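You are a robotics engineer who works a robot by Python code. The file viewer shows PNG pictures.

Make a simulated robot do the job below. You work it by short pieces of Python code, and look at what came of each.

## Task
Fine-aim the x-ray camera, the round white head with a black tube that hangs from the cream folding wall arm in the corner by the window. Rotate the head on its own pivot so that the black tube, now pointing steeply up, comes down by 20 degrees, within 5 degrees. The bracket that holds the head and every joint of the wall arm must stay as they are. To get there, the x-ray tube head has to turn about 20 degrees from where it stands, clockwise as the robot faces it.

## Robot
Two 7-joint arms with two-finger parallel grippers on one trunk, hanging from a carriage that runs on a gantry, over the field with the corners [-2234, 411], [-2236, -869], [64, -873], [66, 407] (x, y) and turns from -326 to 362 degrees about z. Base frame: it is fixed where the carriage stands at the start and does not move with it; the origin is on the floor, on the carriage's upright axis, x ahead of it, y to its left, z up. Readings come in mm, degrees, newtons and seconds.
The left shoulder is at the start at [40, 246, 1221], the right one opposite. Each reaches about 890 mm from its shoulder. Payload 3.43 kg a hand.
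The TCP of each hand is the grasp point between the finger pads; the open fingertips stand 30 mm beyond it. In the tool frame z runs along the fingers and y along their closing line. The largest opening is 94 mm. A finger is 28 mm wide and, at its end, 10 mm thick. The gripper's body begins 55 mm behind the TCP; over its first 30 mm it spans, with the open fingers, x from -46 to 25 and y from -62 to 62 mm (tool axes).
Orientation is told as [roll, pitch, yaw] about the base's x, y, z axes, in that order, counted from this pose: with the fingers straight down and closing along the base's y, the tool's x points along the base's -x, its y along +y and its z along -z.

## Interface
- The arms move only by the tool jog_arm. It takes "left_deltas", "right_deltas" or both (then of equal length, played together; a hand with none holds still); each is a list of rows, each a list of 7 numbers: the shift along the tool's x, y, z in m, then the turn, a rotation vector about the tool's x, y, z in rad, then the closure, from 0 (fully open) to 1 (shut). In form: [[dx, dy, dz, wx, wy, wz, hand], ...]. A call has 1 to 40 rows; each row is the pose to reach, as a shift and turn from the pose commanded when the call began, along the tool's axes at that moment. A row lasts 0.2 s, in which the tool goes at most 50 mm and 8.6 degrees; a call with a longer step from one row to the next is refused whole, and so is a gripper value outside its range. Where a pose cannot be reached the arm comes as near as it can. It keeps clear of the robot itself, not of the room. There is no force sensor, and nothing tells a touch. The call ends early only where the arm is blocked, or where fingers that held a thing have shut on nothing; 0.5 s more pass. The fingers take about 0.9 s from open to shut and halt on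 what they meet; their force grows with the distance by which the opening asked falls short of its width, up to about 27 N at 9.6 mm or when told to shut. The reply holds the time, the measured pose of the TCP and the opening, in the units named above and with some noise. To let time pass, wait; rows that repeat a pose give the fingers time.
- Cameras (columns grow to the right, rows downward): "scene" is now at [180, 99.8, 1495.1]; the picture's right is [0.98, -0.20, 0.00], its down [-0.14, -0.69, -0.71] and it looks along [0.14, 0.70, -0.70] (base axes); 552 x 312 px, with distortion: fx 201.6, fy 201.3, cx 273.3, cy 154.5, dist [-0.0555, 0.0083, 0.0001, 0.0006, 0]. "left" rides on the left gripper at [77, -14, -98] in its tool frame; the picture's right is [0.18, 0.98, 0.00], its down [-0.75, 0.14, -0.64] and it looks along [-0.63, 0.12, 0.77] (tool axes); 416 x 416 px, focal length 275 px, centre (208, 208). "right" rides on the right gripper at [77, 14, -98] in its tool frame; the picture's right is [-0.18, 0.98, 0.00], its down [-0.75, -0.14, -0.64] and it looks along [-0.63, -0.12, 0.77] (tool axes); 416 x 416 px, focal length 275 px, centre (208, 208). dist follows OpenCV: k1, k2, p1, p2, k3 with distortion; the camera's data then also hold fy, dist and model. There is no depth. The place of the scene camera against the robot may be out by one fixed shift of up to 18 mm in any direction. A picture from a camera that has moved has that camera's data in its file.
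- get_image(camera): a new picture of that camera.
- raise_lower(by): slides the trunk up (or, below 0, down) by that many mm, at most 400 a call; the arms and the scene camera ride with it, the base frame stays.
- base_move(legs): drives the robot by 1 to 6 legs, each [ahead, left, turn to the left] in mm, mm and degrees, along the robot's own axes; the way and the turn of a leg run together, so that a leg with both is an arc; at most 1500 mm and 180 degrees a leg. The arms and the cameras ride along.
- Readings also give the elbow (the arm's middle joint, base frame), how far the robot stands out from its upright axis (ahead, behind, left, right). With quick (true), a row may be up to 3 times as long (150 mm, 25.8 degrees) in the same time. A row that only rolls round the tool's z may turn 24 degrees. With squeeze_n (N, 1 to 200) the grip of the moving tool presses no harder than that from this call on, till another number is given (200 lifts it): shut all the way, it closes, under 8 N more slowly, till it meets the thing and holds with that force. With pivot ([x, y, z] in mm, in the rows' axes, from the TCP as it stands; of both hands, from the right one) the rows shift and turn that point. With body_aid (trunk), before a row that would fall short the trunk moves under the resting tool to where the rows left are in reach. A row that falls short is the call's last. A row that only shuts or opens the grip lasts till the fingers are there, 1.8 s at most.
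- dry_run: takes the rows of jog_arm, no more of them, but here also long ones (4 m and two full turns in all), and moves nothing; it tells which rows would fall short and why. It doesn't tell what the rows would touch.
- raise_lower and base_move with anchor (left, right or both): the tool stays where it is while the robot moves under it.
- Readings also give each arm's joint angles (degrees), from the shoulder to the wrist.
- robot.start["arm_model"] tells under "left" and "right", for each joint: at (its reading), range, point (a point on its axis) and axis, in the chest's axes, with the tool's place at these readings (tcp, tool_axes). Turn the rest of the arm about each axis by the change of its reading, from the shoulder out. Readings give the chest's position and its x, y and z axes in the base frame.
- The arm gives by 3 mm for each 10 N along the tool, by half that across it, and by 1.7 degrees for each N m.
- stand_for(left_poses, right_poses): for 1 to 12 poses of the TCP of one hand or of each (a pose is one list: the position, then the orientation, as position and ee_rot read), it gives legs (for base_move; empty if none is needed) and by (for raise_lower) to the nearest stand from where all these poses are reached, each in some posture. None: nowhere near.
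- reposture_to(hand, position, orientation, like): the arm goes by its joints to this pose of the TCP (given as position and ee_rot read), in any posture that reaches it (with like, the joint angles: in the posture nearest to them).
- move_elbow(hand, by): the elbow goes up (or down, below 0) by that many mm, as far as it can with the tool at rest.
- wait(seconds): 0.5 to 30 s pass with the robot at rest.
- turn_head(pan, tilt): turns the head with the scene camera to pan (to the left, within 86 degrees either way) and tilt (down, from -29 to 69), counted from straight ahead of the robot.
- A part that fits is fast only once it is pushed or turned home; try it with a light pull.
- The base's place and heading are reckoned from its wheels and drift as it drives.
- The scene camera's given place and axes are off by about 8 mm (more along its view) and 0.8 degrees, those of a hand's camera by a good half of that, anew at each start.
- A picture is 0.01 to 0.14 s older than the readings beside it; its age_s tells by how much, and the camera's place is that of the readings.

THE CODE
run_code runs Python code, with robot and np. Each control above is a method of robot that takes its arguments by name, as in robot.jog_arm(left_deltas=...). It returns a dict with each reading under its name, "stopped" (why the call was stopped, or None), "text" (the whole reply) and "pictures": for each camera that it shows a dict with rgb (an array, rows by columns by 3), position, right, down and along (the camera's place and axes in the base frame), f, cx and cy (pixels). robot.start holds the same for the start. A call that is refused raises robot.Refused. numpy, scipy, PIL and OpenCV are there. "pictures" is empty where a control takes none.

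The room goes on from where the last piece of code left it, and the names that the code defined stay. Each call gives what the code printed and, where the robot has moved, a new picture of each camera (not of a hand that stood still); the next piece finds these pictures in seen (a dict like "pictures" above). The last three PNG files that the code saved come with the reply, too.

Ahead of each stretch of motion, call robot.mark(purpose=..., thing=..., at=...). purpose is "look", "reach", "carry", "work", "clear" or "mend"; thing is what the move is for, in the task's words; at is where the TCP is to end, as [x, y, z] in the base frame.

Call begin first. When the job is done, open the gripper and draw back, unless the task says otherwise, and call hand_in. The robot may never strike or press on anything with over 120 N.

Request:
begin()

```text
The code runs in /workdir/runs/start0.
time_s: 0.0
left_position: [359.0, 341.1, 1000.5]
left_ee_rot: [-0.1, 0.0, 0.0]
left_opening: 93.8
left_joint angles: [-32.8, 120.5, 29.6, 131.3, -67.8, 14.2, 150.2]
left_elbow: [160.2, 530.4, 1362.2]
right_position: [391.6, 10.5, 1456.0]
right_ee_rot: [0.1, 0.1, 0.1]
right_opening: 93.9
right_joint angles: [154.5, 2.0, -128.3, 60.5, 56.6, 115.2, -77.5]
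right_elbow: [205.7, -234.3, 1517.3]
trunk travel left (down, up): [-374.0, 407.0]
robot x, y, heading: [1.3, 2.4, 0.4]
stands out: [455.0, 94.0, 613.0, 319.0]
chest position: [0.4, 0.9, 1220.5]
chest axes: [[1.0, 0.0, 0.0], [0.0, 1.0, 0.0], [0.0, 0.0, 1.0]]
head pan, tilt: [78.7, 44.8]
at 0 s; pictures: scene, right, left
```

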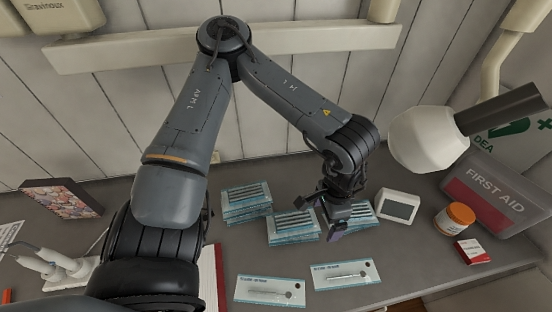

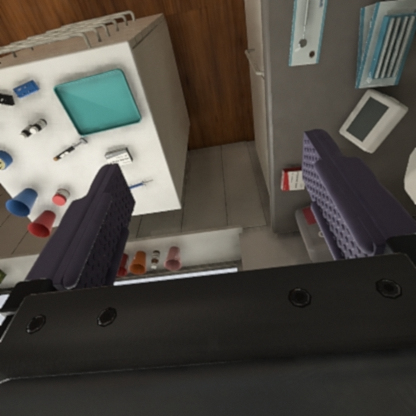

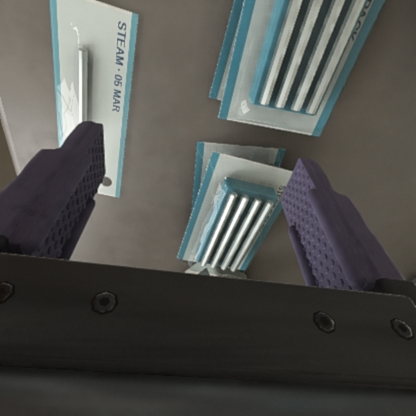

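```python
from PIL import Image
import cv2, json
st=robot.start
print(st.keys())
for k,v in st['pictures'].items():
    print(k,{a:(b if a!='rgb' else b.shape) for a,b in v.items()})
print(st['arm_model'])
def up(p,name,s=3,box=None):
    im=Image.fromarray(p['rgb'])
    if box: im=im.crop(box)
    im=im.resize((im.width*s,im.height*s),Image.BICUBIC); im.save(name)
up(st['pictures']['scene'],'s0.png',3)
```

```text
dict_keys(['stopped', 'text', 'time_s', 'left_position', 'left_ee_rot', 'left_opening', 'left_joint angles', 'left_elbow', 'right_position', 'right_ee_rot', 'right_opening', 'right_joint angles', 'right_elbow', 'trunk travel left (down, up)', 'robot x, y, heading', 'stands out', 'chest position', 'chest axes', 'head pan, tilt', 'pictures', 'arm_model'])
scene {'position': array([ 180. ,   99.8, 1495.1]), 'right': array([ 0.9806, -0.1962,  0.    ]), 'down': array([-0.1382, -0.6905, -0.71  ]), 'along': array([ 0.1393,  0.6962, -0.7042]), 'f': 201.6, 'cx': 273.3, 'cy': 154.5, 'fy': 201.3, 'dist': array([-0.0555,  0.0083,  0.0001,  0.0006,  0.    ]), 'model': 'radial', 'age_s': 0.038, 'rgb': (312, 552, 3)}
right {'position': array([ 316.1,   26.3, 1555.1]), 'right': array([0.1856, 0.9826, 0.0026]), 'down': array([ 0.7549, -0.1443,  0.6397]), 'along': array([ 0.629 , -0.1168, -0.7686]), 'f': 274.9, 'cx': 208.0, 'cy': 208.0, 'age_s': 0.045, 'rgb': (416, 416, 3)}
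left {'position': array([ 282.4,  325.7, 1097.9]), 'right': array([-0.1834,  0.9831, -0.0012]), 'down': array([0.7527, 0.1412, 0.6429]), 'along': array([ 0.6322,  0.1171, -0.7659]), 'f': 274.9, 'cx': 208.0, 'cy': 208.0, 'age_s': 0.022, 'rgb': (416, 416, 3)}
{'left': {'at': [-32.76, 120.46, 29.6, 131.26, -67.85, 14.24, 150.16], 'range': [[-66.0, 170.0], [-23.0, 147.0], [-147.0, 147.0], [2.0, 144.0], [-84.0, 84.0], [-115.0, 115.0], [-172.0, 172.0]], 'point': [[40.0, 173.2, 0.0], [40.0, 246.2, 0.0], [67.9, 333.8, 43.4], [163.0, 530.4, 140.9], [342.7, 331.3, 45.1], [359.4, 340.9, -30.6], [359.4, 340.9, -85.6]], 'axis': [[0.0, -1.0, 0.0], [0.8409, 0.0, -0.5412], [-0.2744, -0.862, -0.4263], [0.0098, 0.4408, -0.8975], [-0.8404, -0.4828, -0.2463], [-0.4983, 0.867, 0.0003], [-0.0001, -0.0004, 1.0]], 'slides': [False, False, False, False, False, False, False], 'tcp': [359.4, 341.0, -220.6], 'tool_axes': [[-1.0, -0.0008, -0.0001], [-0.0008, 1.0, 0.0004], [0.0001, 0.0004, -1.0]]}, 'right': {'at': [154.5, 2.01, -128.27, 60.5, 56.65, 115.16, -77.5], 'range': [[-66.0, 170.0], [-23.0, 147.0], [-147.0, 147.0], [2.0, 144.0], [-84.0, 84.0], [-115.0, 115.0], [-172.0, 172.0]], 'point': [[40.0, -173.2, 0.0], [40.0, -246.2, 0.0], [83.7, -249.7, 91.7], [203.6, -233.5, 298.1], [407.1, -58.2, 392.5], [392.0, 10.8, 425.9], [391.9, 10.9, 370.9]], 'axis': [[0.0, -1.0, 0.0], [0.9026, 0.0, -0.4305], [0.4303, -0.0351, 0.902], [-0.6993, 0.619, 0.3576], [0.0934, -0.4169, 0.9041], [-0.9765, -0.2157, 0.0014], [-0.0018, 0.0019, -1.0]], 'slides': [False, False, False, False, False, False, False], 'tcp': [391.6, 11.2, 235.9], 'tool_axes': [[-1.0, 0.0009, 0.0018], [0.0009, 1.0, 0.0019], [-0.0018, 0.0019, -1.0]]}}
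at 0 s; pictures: s0.png
```

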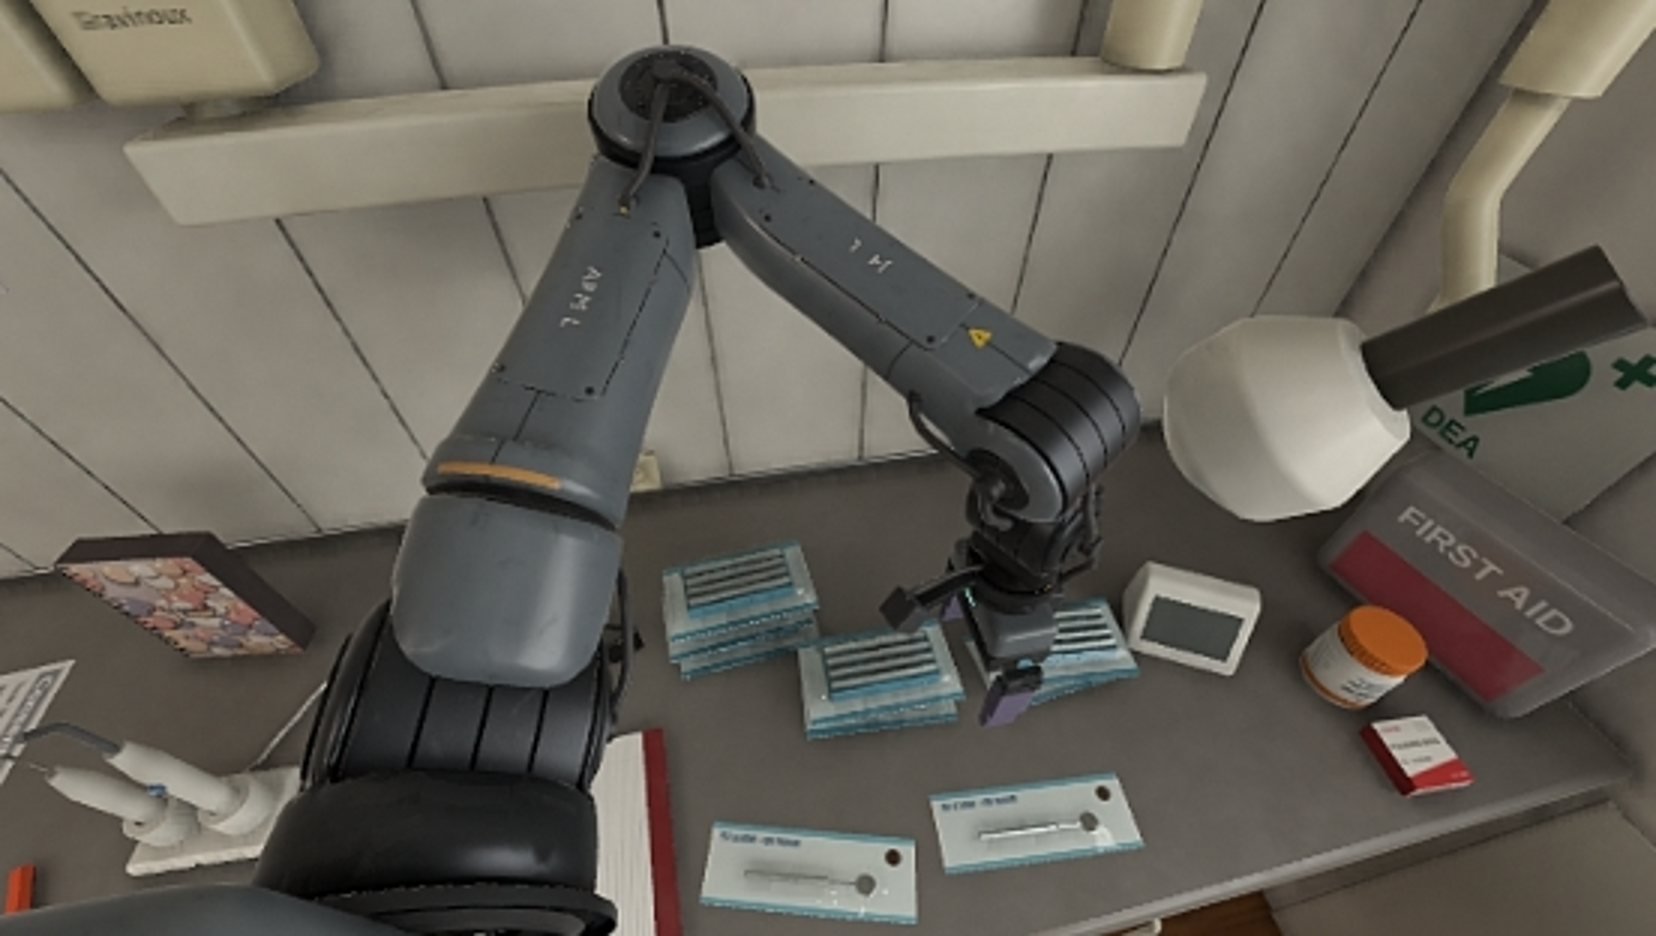

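```python
P0=st['pictures']
robot.mark(purpose="look",thing="x-ray tube head",at=st['right_position'])
r=robot.turn_head(pan=33,tilt=18)
print(r['text'])
p=robot.get_image(camera='scene')
print(p.keys())
S1=p['pictures']['scene']
print({a:(b if a!='rgb' else b.shape) for a,b in S1.items()})
up(S1,'s1.png',3)
```

```text
time_s: 1.5
left_position: [359.0, 341.1, 1000.5]
left_ee_rot: [-0.1, 0.0, 0.1]
left_opening: 93.8
left_joint angles: [-32.8, 120.5, 29.6, 131.3, -67.8, 14.2, 150.2]
left_elbow: [160.2, 530.4, 1362.2]
right_position: [391.6, 10.5, 1456.0]
right_ee_rot: [0.1, 0.1, 0.1]
right_opening: 93.9
right_joint angles: [154.5, 2.0, -128.3, 60.5, 56.6, 115.2, -77.5]
right_elbow: [205.7, -234.3, 1517.3]
trunk travel left (down, up): [-374.0, 407.0]
robot x, y, heading: [1.3, 2.4, 0.4]
stands out: [455.0, 94.0, 613.0, 319.0]
chest position: [0.4, 0.9, 1220.5]
chest axes: [[1.0, 0.0, 0.0], [0.0, 1.0, 0.0], [0.0, 0.0, 1.0]]
head pan, tilt: [33.1, 18.1]
dict_keys(['stopped', 'text', 'taken', 'pictures'])
{'position': array([ 260.9,   65.7, 1547.7]), 'right': array([ 0.5458, -0.8379,  0.    ]), 'down': array([-0.2602, -0.1695, -0.9506]), 'along': array([ 0.7965,  0.5188, -0.3106]), 'f': 201.6, 'cx': 273.3, 'cy': 154.5, 'fy': 201.3, 'dist': array([-0.0555,  0.0083,  0.0001,  0.0006,  0.    ]), 'model': 'radial', 'age_s': 0.036, 'rgb': (312, 552, 3)}
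at 2 s; pictures: scene, s1.png
```

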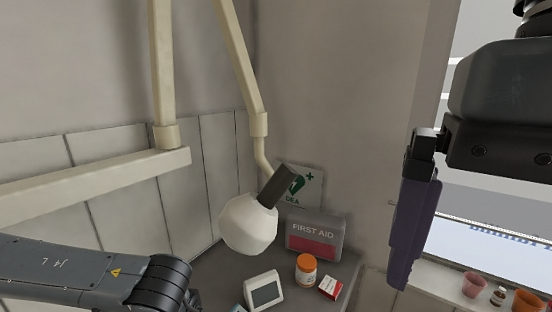

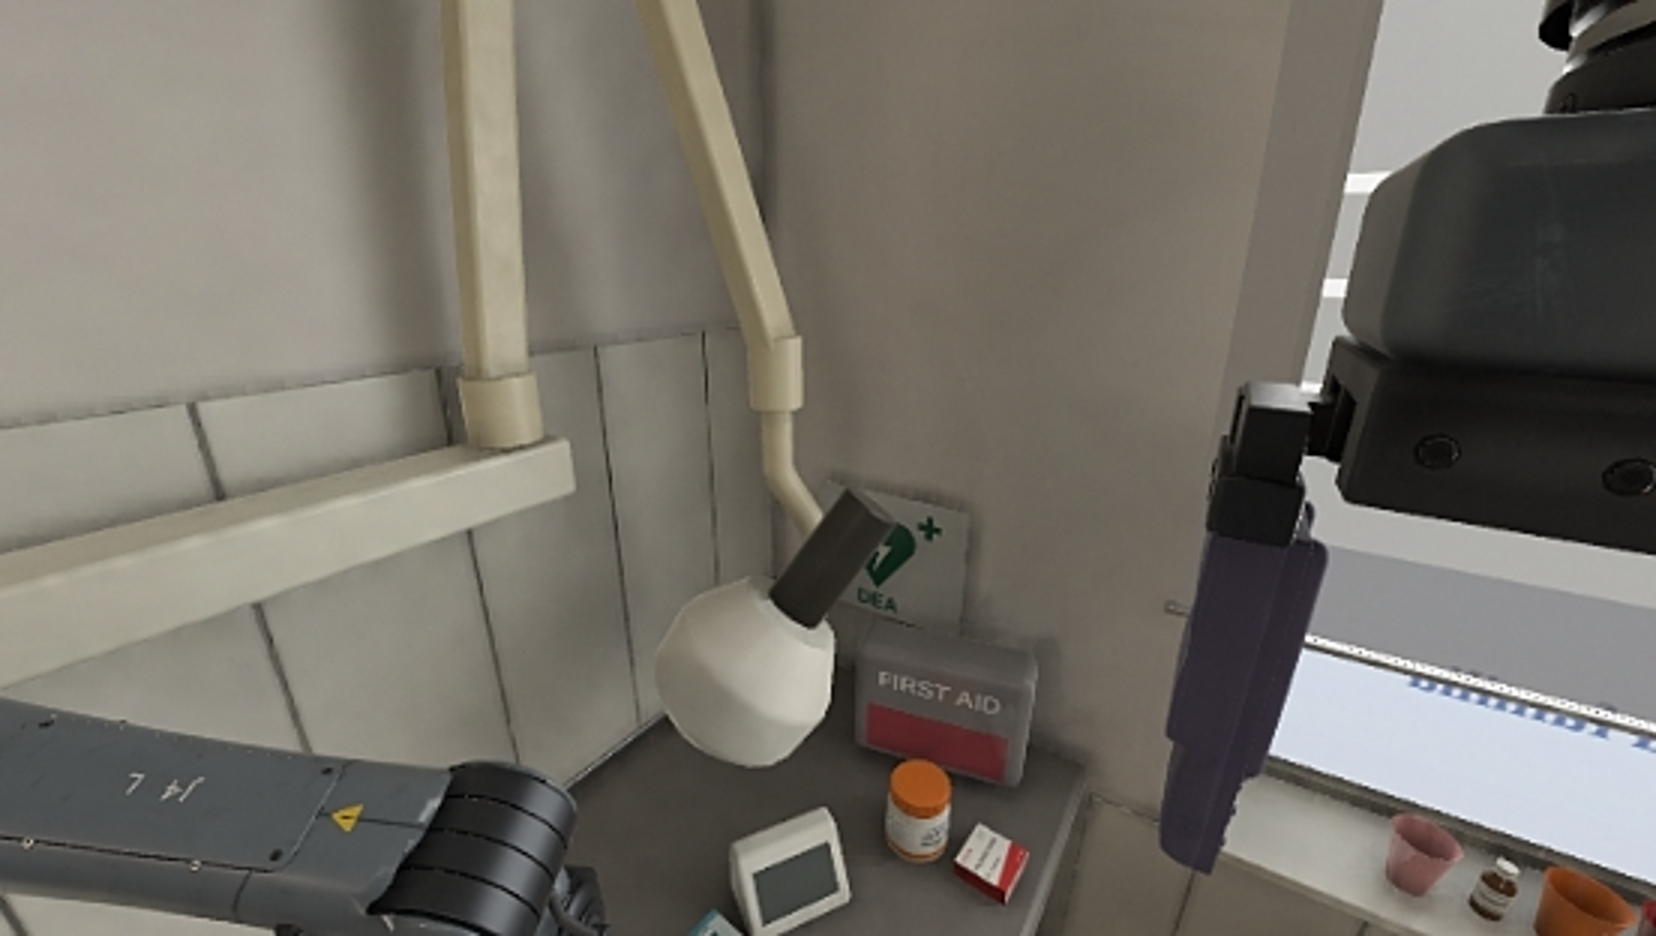

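```python
def avg(cam,n=6):
    ps=[robot.get_image(camera=cam)['pictures'][cam] for _ in range(n)]
    p=dict(ps[-1]); p['rgb']=np.clip(np.mean([q['rgb'].astype(float) for q in ps],0)+.5,0,255).astype(np.uint8)
    return p
def K(p): return np.array([[p['f'],0,p['cx']],[0,p.get('fy',p['f']),p['cy']],[0,0,1.]])
def Rm(p): return np.array([p['right'],p['down'],p['along']],float)
def ray(p,u,v):
    d=p.get('dist',None)
    xy=cv2.undistortPointsIter(np.array([[[u,v]]],float),K(p),None if d is None else np.array(d,float),None,None,(3,50,1e-9))[0,0]
    w=Rm(p).T@np.array([xy[0],xy[1],1]); return w/np.linalg.norm(w)
def proj(p,X):
    X=np.atleast_2d(X).astype(float); c=(X-p['position'])@Rm(p).T
    d=p.get('dist',None)
    uv,_=cv2.projectPoints(c,np.zeros(3),np.zeros(3),K(p),None if d is None else np.array(d,float))
    return uv[:,0]
def tri(obs):
    A=np.zeros((3,3));b=np.zeros(3)
    for p,u,v in obs:
        d=ray(p,u,v);M=np.eye(3)-np.outer(d,d);A+=M;b+=M@p['position']
    X=np.linalg.solve(A,b)
    return X,[np.round(proj(p,X)[0]-[u,v],1) for p,u,v in obs]
S0=P0['scene']
S1=avg('scene',8)
up(S1,'s1c.png',8,(200,100,330,270))
up(S0,'s0c.png',7,(372,20,552,190))
print(tri([(S0,430,139),(S1,248,223)]))
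print(tri([(S0,1385/3,377/3),(S1,795/3,610/3)]))
print(tri([(S0,1625/3,287/3),(S1,872/3,507/3)]))
print(tri([(S0,1545/3,92/3),(S1,777/3,408/3)]))
up(P0['right'],'r0.png',2)
```

```text
(array([ 608.38341488,  372.72819288, 1200.10085323]), [array([-0.2, -0.8]), array([0.5, 0.5])])
(array([ 686.72995427,  373.87542388, 1223.6917121 ]), [array([0.2, 0.6]), array([-0.3, -0.3])])
(array([ 747.17988846,  322.78538526, 1324.87116872]), [array([0.2, 0.6]), array([-0.3, -0.3])])
(array([ 761.48675525,  447.02995957, 1405.62474084]), [array([0.2, 0.6]), array([-0.3, -0.3])])
at 2 s; pictures: s1c.png, s0c.png, r0.png
```

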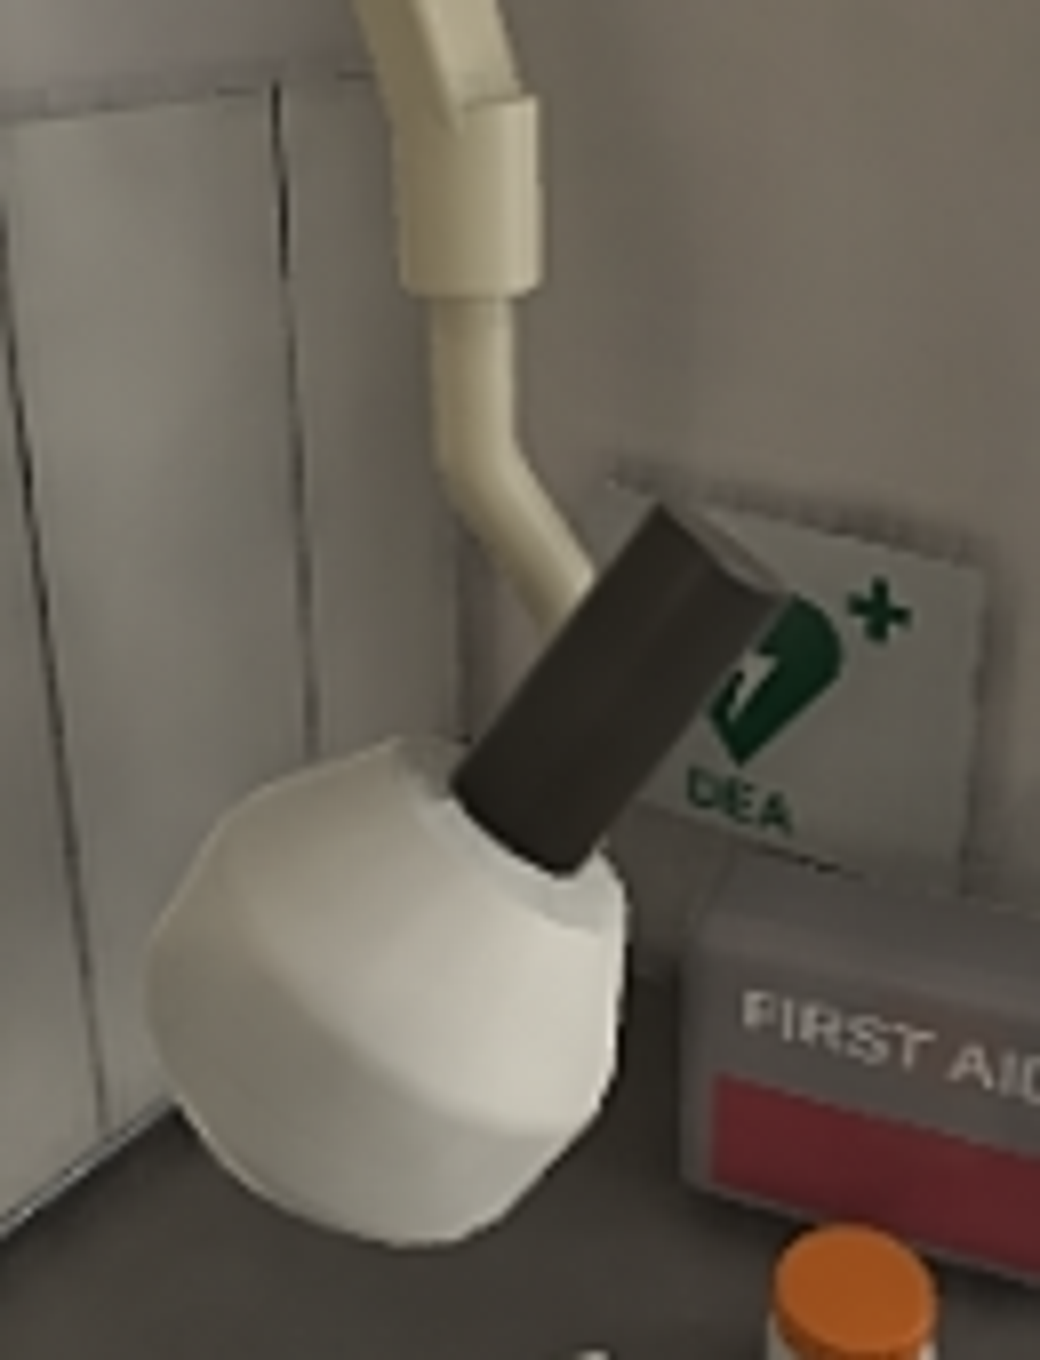

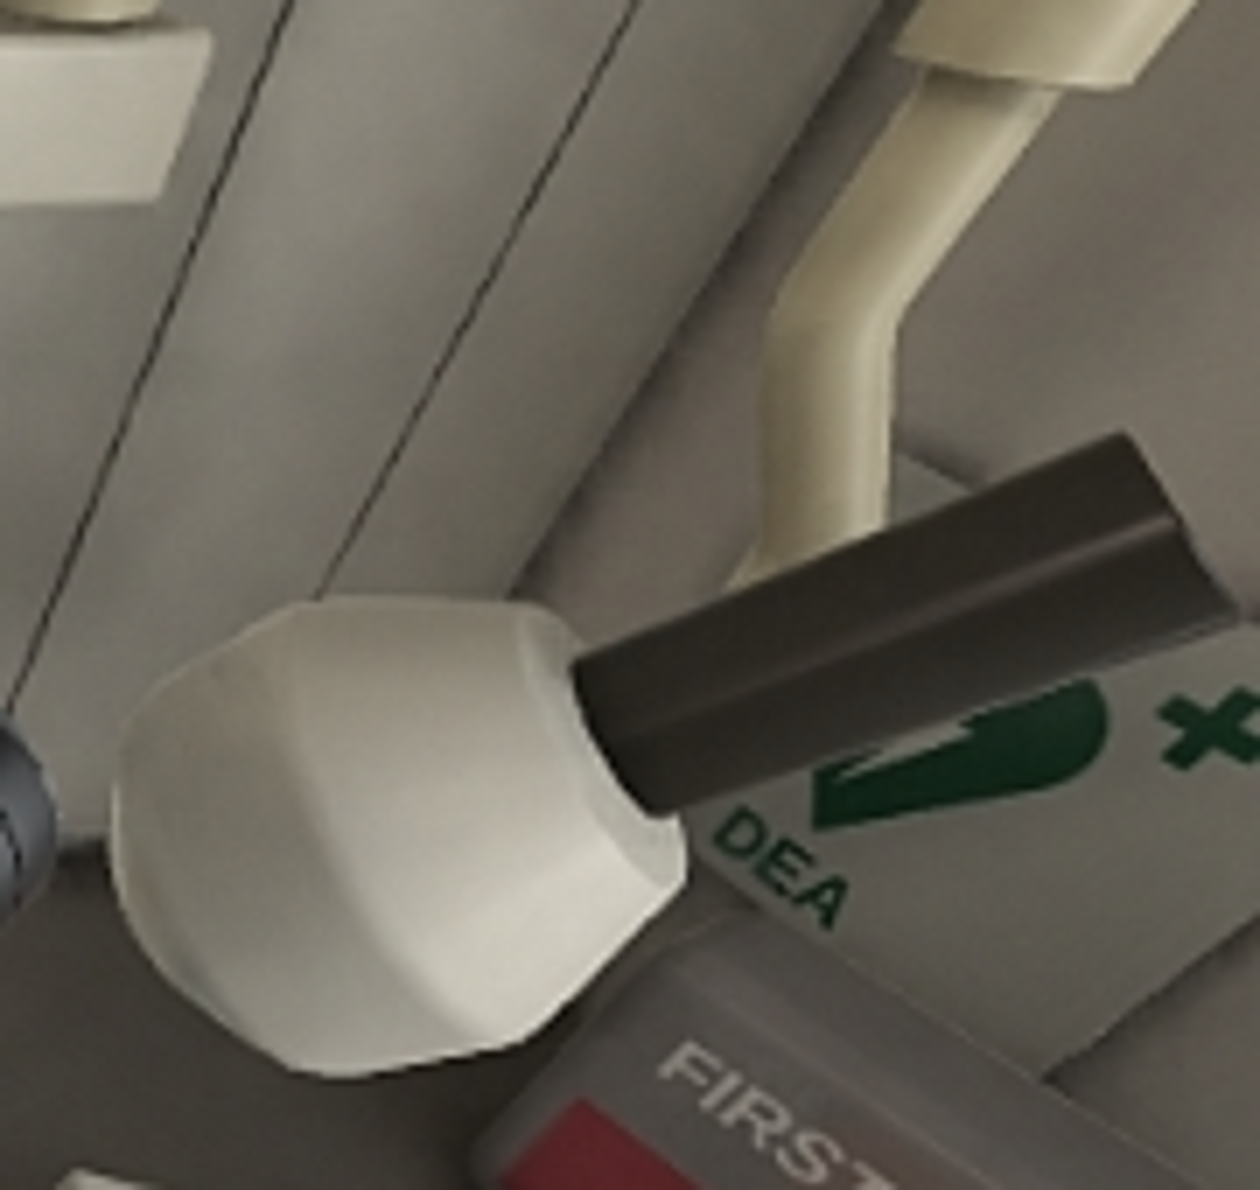

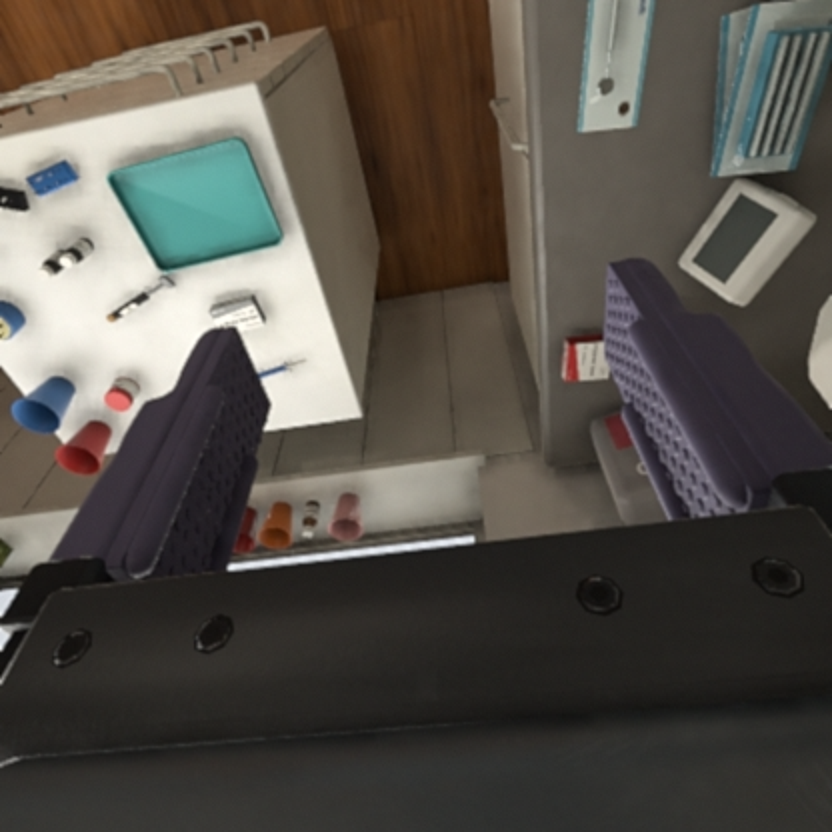

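```python
R0=avg('right',4)
L0=avg('left',4)
robot.mark(purpose="look",thing="x-ray tube head and its bracket",at=st['left_position'])
r=robot.turn_head(pan=4,tilt=22)
S2=avg('scene',10)
print({a:(b if a!='rgb' else b.shape) for a,b in S2.items()})
up(S2,'s2.png',3)
up(S2,'s2c.png',6,(0,80,200,300))
```

```text
{'position': array([ 278.9,    8.5, 1539.4]), 'right': array([ 0.0711, -0.9975,  0.    ]), 'down': array([-0.3745, -0.0267, -0.9268]), 'along': array([ 0.9245,  0.0659, -0.3754]), 'f': 201.6, 'cx': 273.3, 'cy': 154.5, 'fy': 201.3, 'dist': array([-0.0555,  0.0083,  0.0001,  0.0006,  0.    ]), 'model': 'radial', 'age_s': 0.045, 'rgb': (312, 552, 3)}
at 3 s; pictures: scene, s2.png, s2c.png
```

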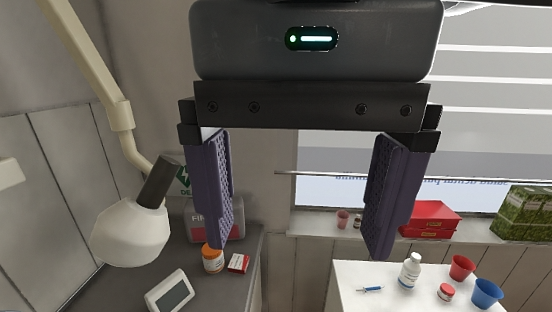

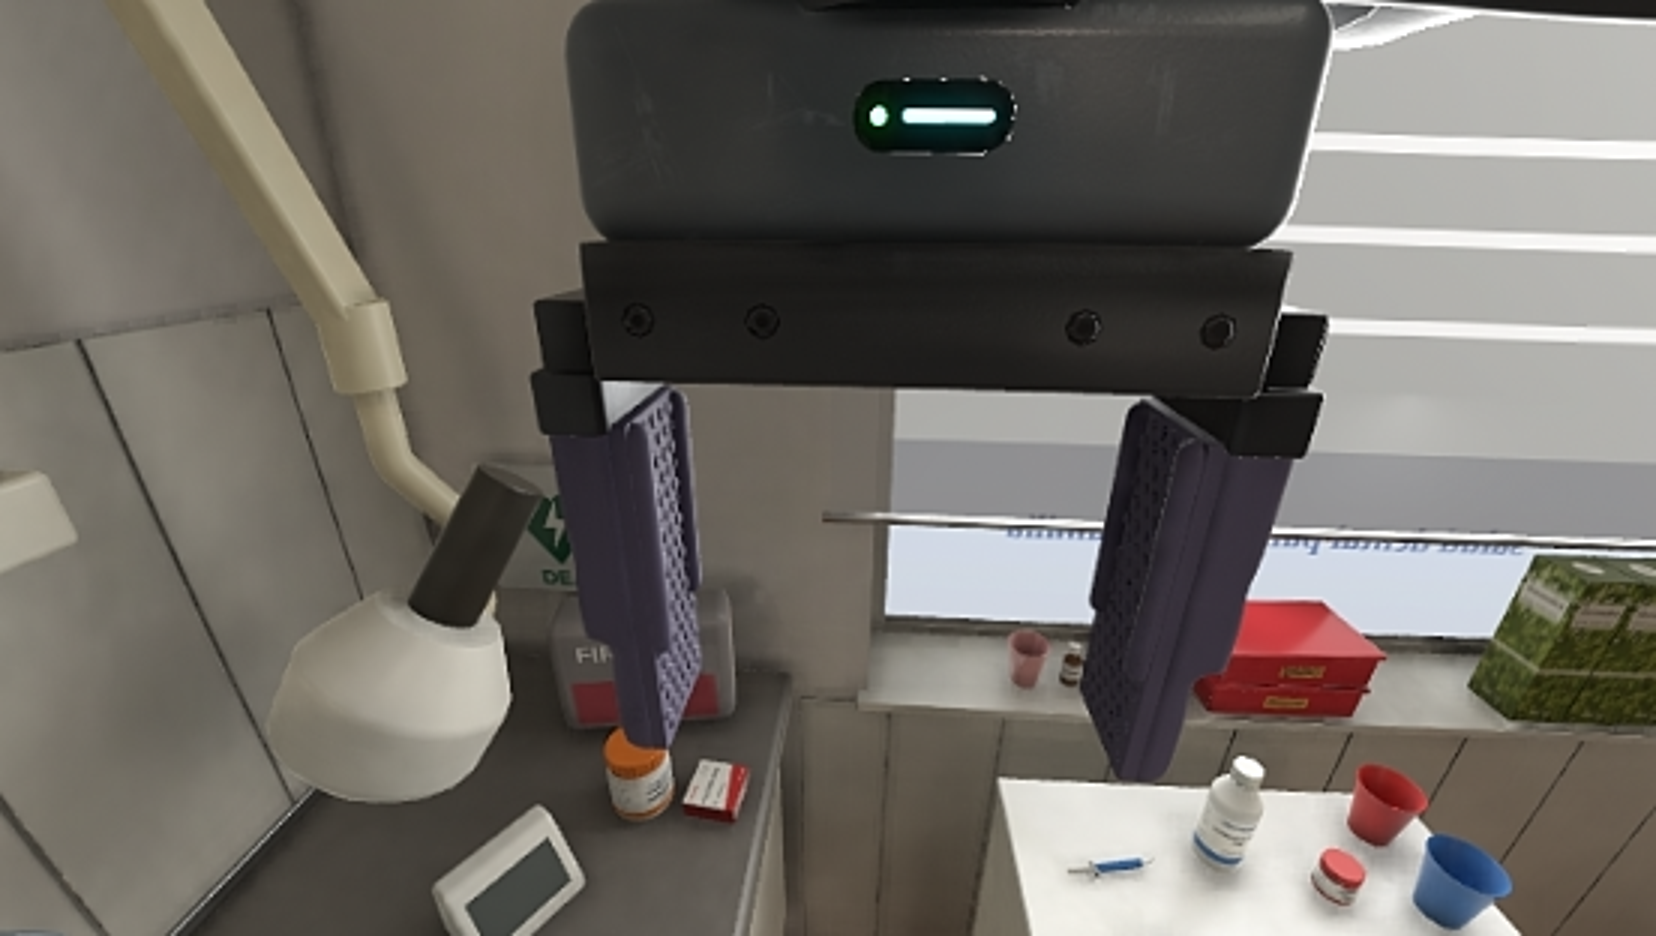

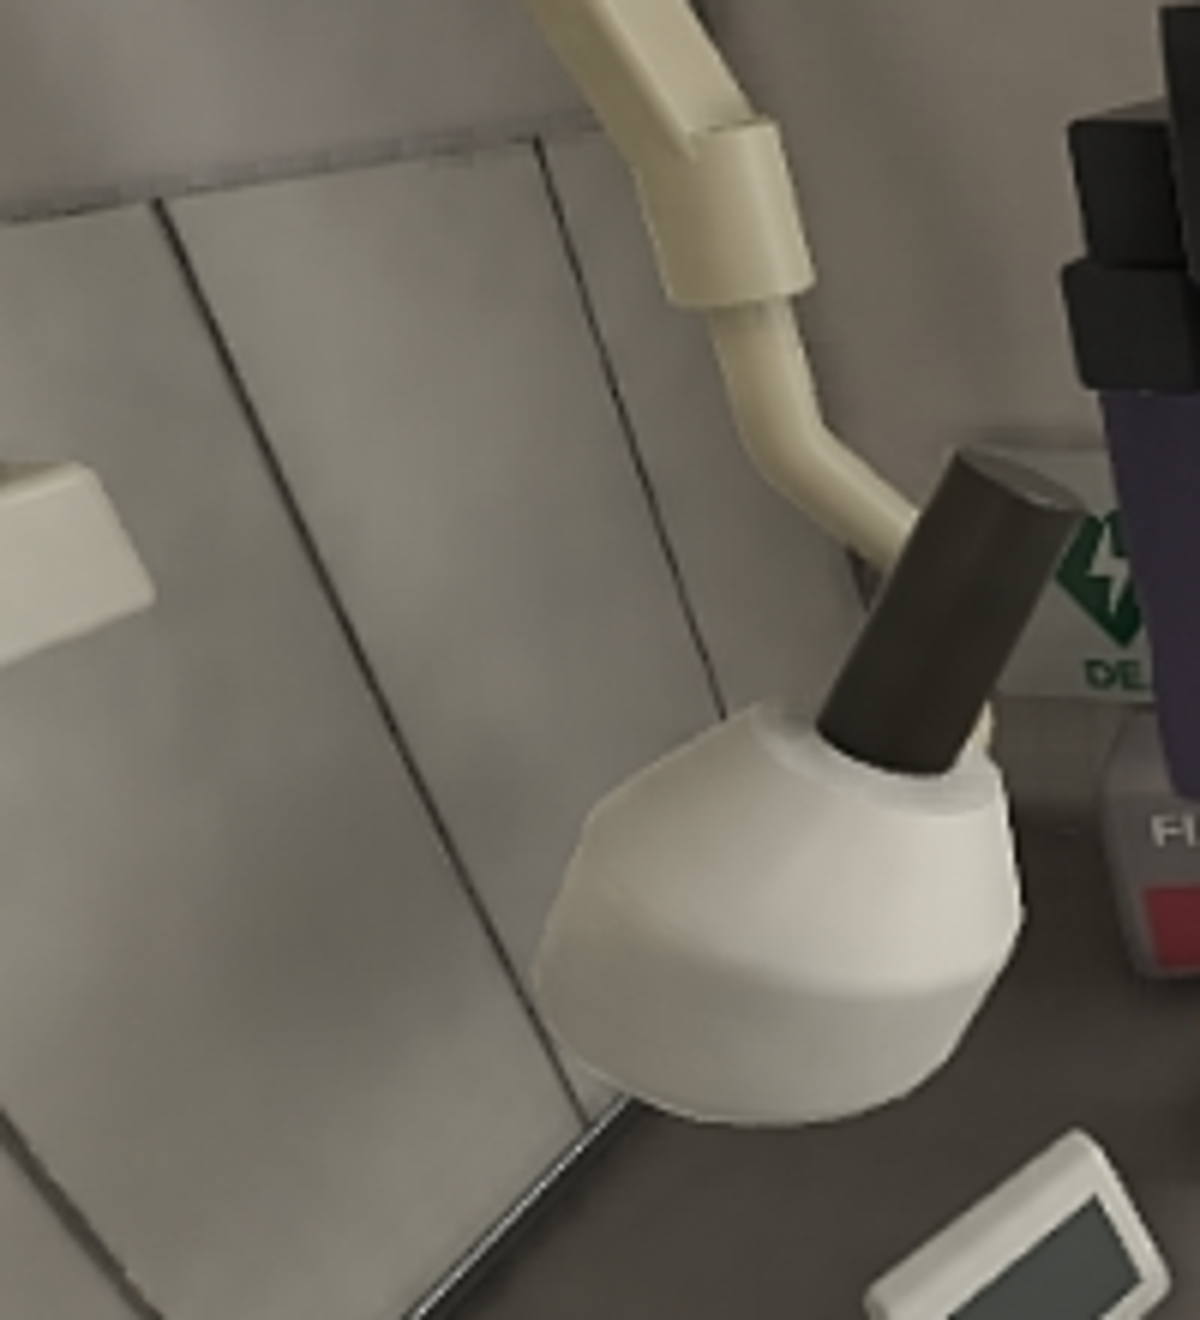

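```python
from scipy.optimize import least_squares
from scipy.spatial import ConvexHull
from scipy.spatial.transform import Rotation as Rot
from scipy.ndimage import map_coordinates, gaussian_filter
from PIL import ImageDraw
def cp(pts,o,s): return np.array(pts,float)/s+o
man={
'S0':dict(head=cp([(520,600),(440,597),(360,595),(290,603),(240,633),(150,688),(120,740),(110,820),(122,890),(180,985),(290,1065),(340,1078),(440,1060),(525,1040),(600,965),(682,882),(687,850),(560,622)],(372,20),7),
 tube=cp([(580,660),(800,568),(1120,432),(665,816),(900,735),(1240,617),(605,750),(1190,520)],(372,20),7)),
'S1':dict(head=cp([(400,738),(320,768),(230,808),(190,870),(150,945),(148,1000),(180,1105),(250,1195),(340,1238),(430,1245),(490,1222),(550,1165),(605,1100),(620,1030),(626,900),(605,855)],(200,100),8),
 tube=cp([(455,779),(550,652),(657,507),(583,864),(680,740),(787,602),(500,845),(735,537)],(200,100),8)),
'S2':dict(head=cp([(760,703),(680,750),(595,808),(565,885),(535,970),(555,1040),(630,1098),(760,1125),(880,1105),(945,1060),(985,990),(1022,915),(1015,850),(1000,775)],(0,80),6),
 tube=cp([(820,724),(890,590),(958,455),(952,764),(1015,640),(1083,514),(875,768),(1030,462)],(0,80),6))}
V={'S0':S0,'S1':S1,'S2':S2}
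def dirv(az,el):
    az,el=np.radians([az,el]); return np.array([np.cos(el)*np.cos(az),np.cos(el)*np.sin(az),np.sin(el)])
def ring(c,a,r,n=72):
    h=np.cross(a,[0,0,1.]) if abs(a[2])<.999 else np.array([1.,0,0]); h/=np.linalg.norm(h); g=np.cross(a,h)
    t=np.linspace(0,2*np.pi,n,endpoint=False); return c+r*(np.outer(np.cos(t),h)+np.outer(np.sin(t),g))
def pj(p,X):
    c=(np.atleast_2d(X)-p['position'])@Rm(p).T; x=c[:,0]/c[:,2]; y=c[:,1]/c[:,2]
    if 'dist' in p:
        k1,k2,p1,p2,k3=p['dist']; r2=x*x+y*y; q=1+k1*r2+k2*r2*r2
        x,y=x*q+2*p1*x*y+p2*(r2+2*x*x), y*q+p1*(r2+2*y*y)+2*p2*x*y
    return np.c_[p['f']*x+p['cx'],p.get('fy',p['f'])*y+p['cy']]
def parts(m):
    c=m[:3];a=dirv(m[3],m[4])
    R0_,s1,r1,s2,r2,s3,r3,rt,stp=m[5:14]
    head=[ring(c,a,R0_),ring(c+a*s1,a,r1),ring(c+a*s2,a,r2),ring(c+a*s3,a,r3)]
    tube=[ring(c+a*s1,a,rt),ring(c+a*stp,a,rt)]
    return dict(head=head,tube=tube)
def sd(p,rings,pts):
    h=ConvexHull(pj(p,np.vstack(rings))); return (pts@h.equations[:,:2].T+h.equations[:,2]).max(1)
def res(m):
    P=parts(m); return np.concatenate([sd(V[k],P[n],man[k][n]) for k in man for n in man[k]]+[(m[5:]-m0[5:])*.005])
m0=np.array([670,385,1195,-80,50,88,60,50,-50,75,-80,40,24,190.])
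o=least_squares(res,m0,loss='soft_l1',f_scale=.5); m=o.x
print(np.round(m,1),np.sqrt(np.mean(o.fun**2)))
print(np.round(np.sqrt(np.diag(np.linalg.inv(o.jac.T@o.jac)))*.3,1))
def overlay(p,curves,name,s,box,pts=None):
    im=Image.fromarray(p['rgb']).crop(box); im=im.resize((im.width*s,im.height*s),Image.BICUBIC); d=ImageDraw.Draw(im)
    for c in curves:
        uv=(pj(p,c)-box[:2])*s; d.line([tuple(x) for x in uv]+[tuple(uv[0])],fill=(255,0,0),width=1)
    if pts is not None:
        for x in (pts-box[:2])*s: d.ellipse([x[0]-2,x[1]-2,x[0]+2,x[1]+2],fill=(0,255,0))
    im.save(name)
P=parts(m)
BX={'S0':(372,20,552,190),'S1':(200,100,330,270),'S2':(60,90,200,280)}
for k in V: overlay(V[k],P['head']+P['tube'],k+'o.png',6,BX[k])
```

```text
[ 689.9  425.1 1148.5  -49.    54.1   96.    67.8   53.6  -69.7   89.5
  -80.    40.    30.6  209.1] 0.6884052585058353
[ 1.5  1.2  1.6  1.2  0.3  0.6  1.5  0.7  1.5  0.7 60.  60.   0.3  1.6]
at 3 s; pictures: S0o.png, S1o.png, S2o.png
```

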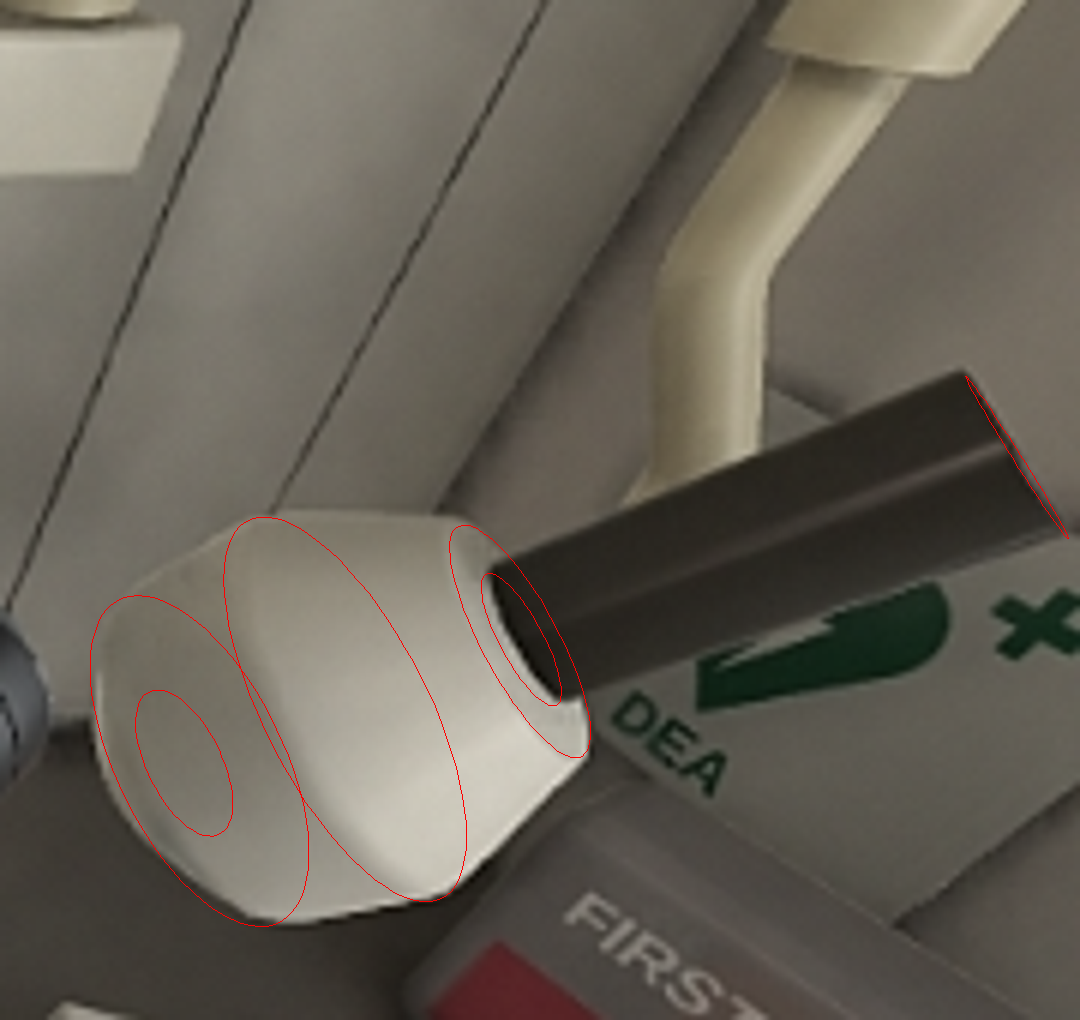

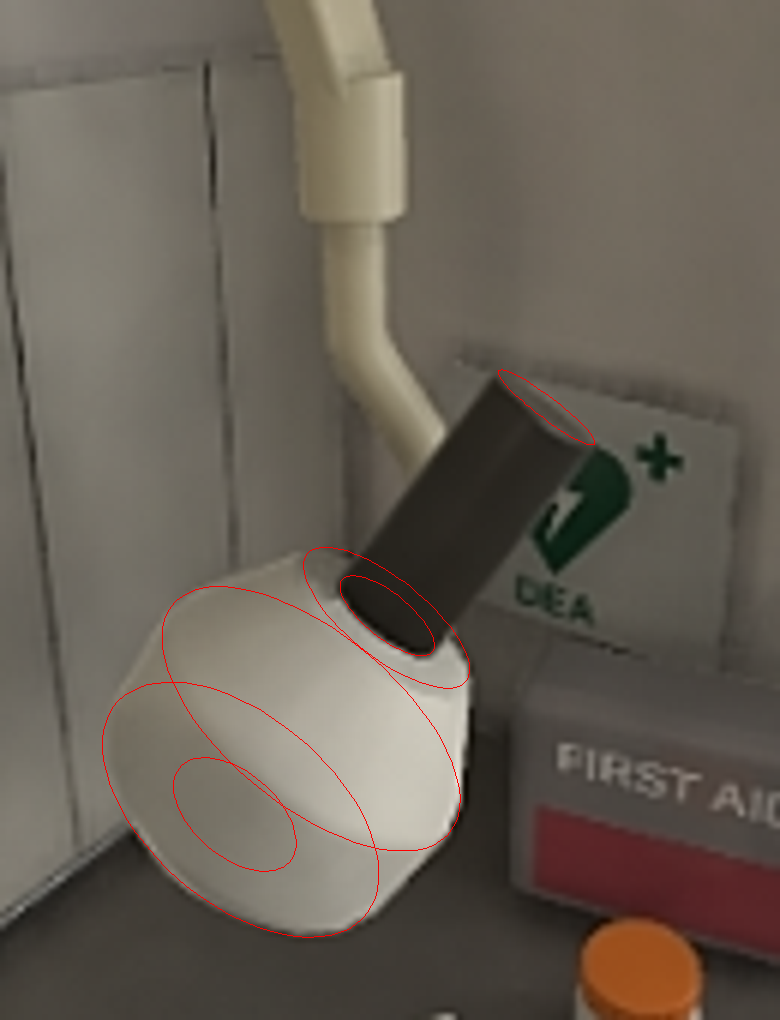

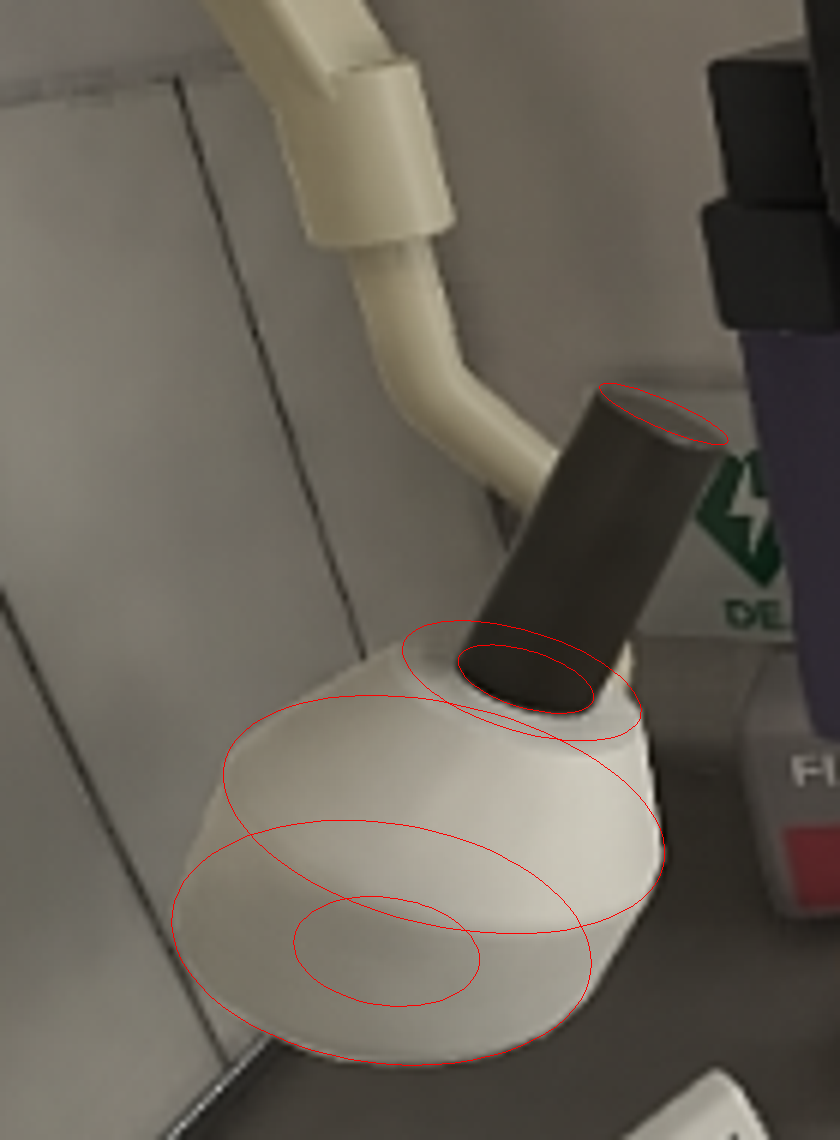

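```python
def virt(pos,az,el,f,w,h):
    a=dirv(az,el); r=np.cross(a,[0,0,1.]); r/=np.linalg.norm(r); d=np.cross(a,r)
    return dict(position=np.array(pos,float),right=r,down=d,along=a,f=f,cx=w/2,cy=h/2,w=w,h=h)
def warp(p,az,el,f,w,h):
    v=virt(p['position'],az,el,f,w,h)
    U,W=np.meshgrid(np.arange(w)+.5,np.arange(h)+.5)
    D=np.c_[((U-w/2)/f).ravel(),((W-h/2)/f).ravel(),np.ones(w*h)]@Rm(v)
    uv=pj(p,p['position']+D*1000)-.5
    bad=(D@p['along'])/np.linalg.norm(D,axis=1)<.4; uv[bad]=-100
    v['rgb']=cv2.remap(p['rgb'],uv[:,0].reshape(h,w).astype('f4'),uv[:,1].reshape(h,w).astype('f4'),cv2.INTER_CUBIC)
    return v
Wv={k:warp(V[k],35,-28,700,900,1000) for k in V}
for k in Wv: Image.fromarray(Wv[k]['rgb']).save(k+'w.png')
```

```text
at 3 s; pictures: S0w.png, S1w.png, S2w.png
```

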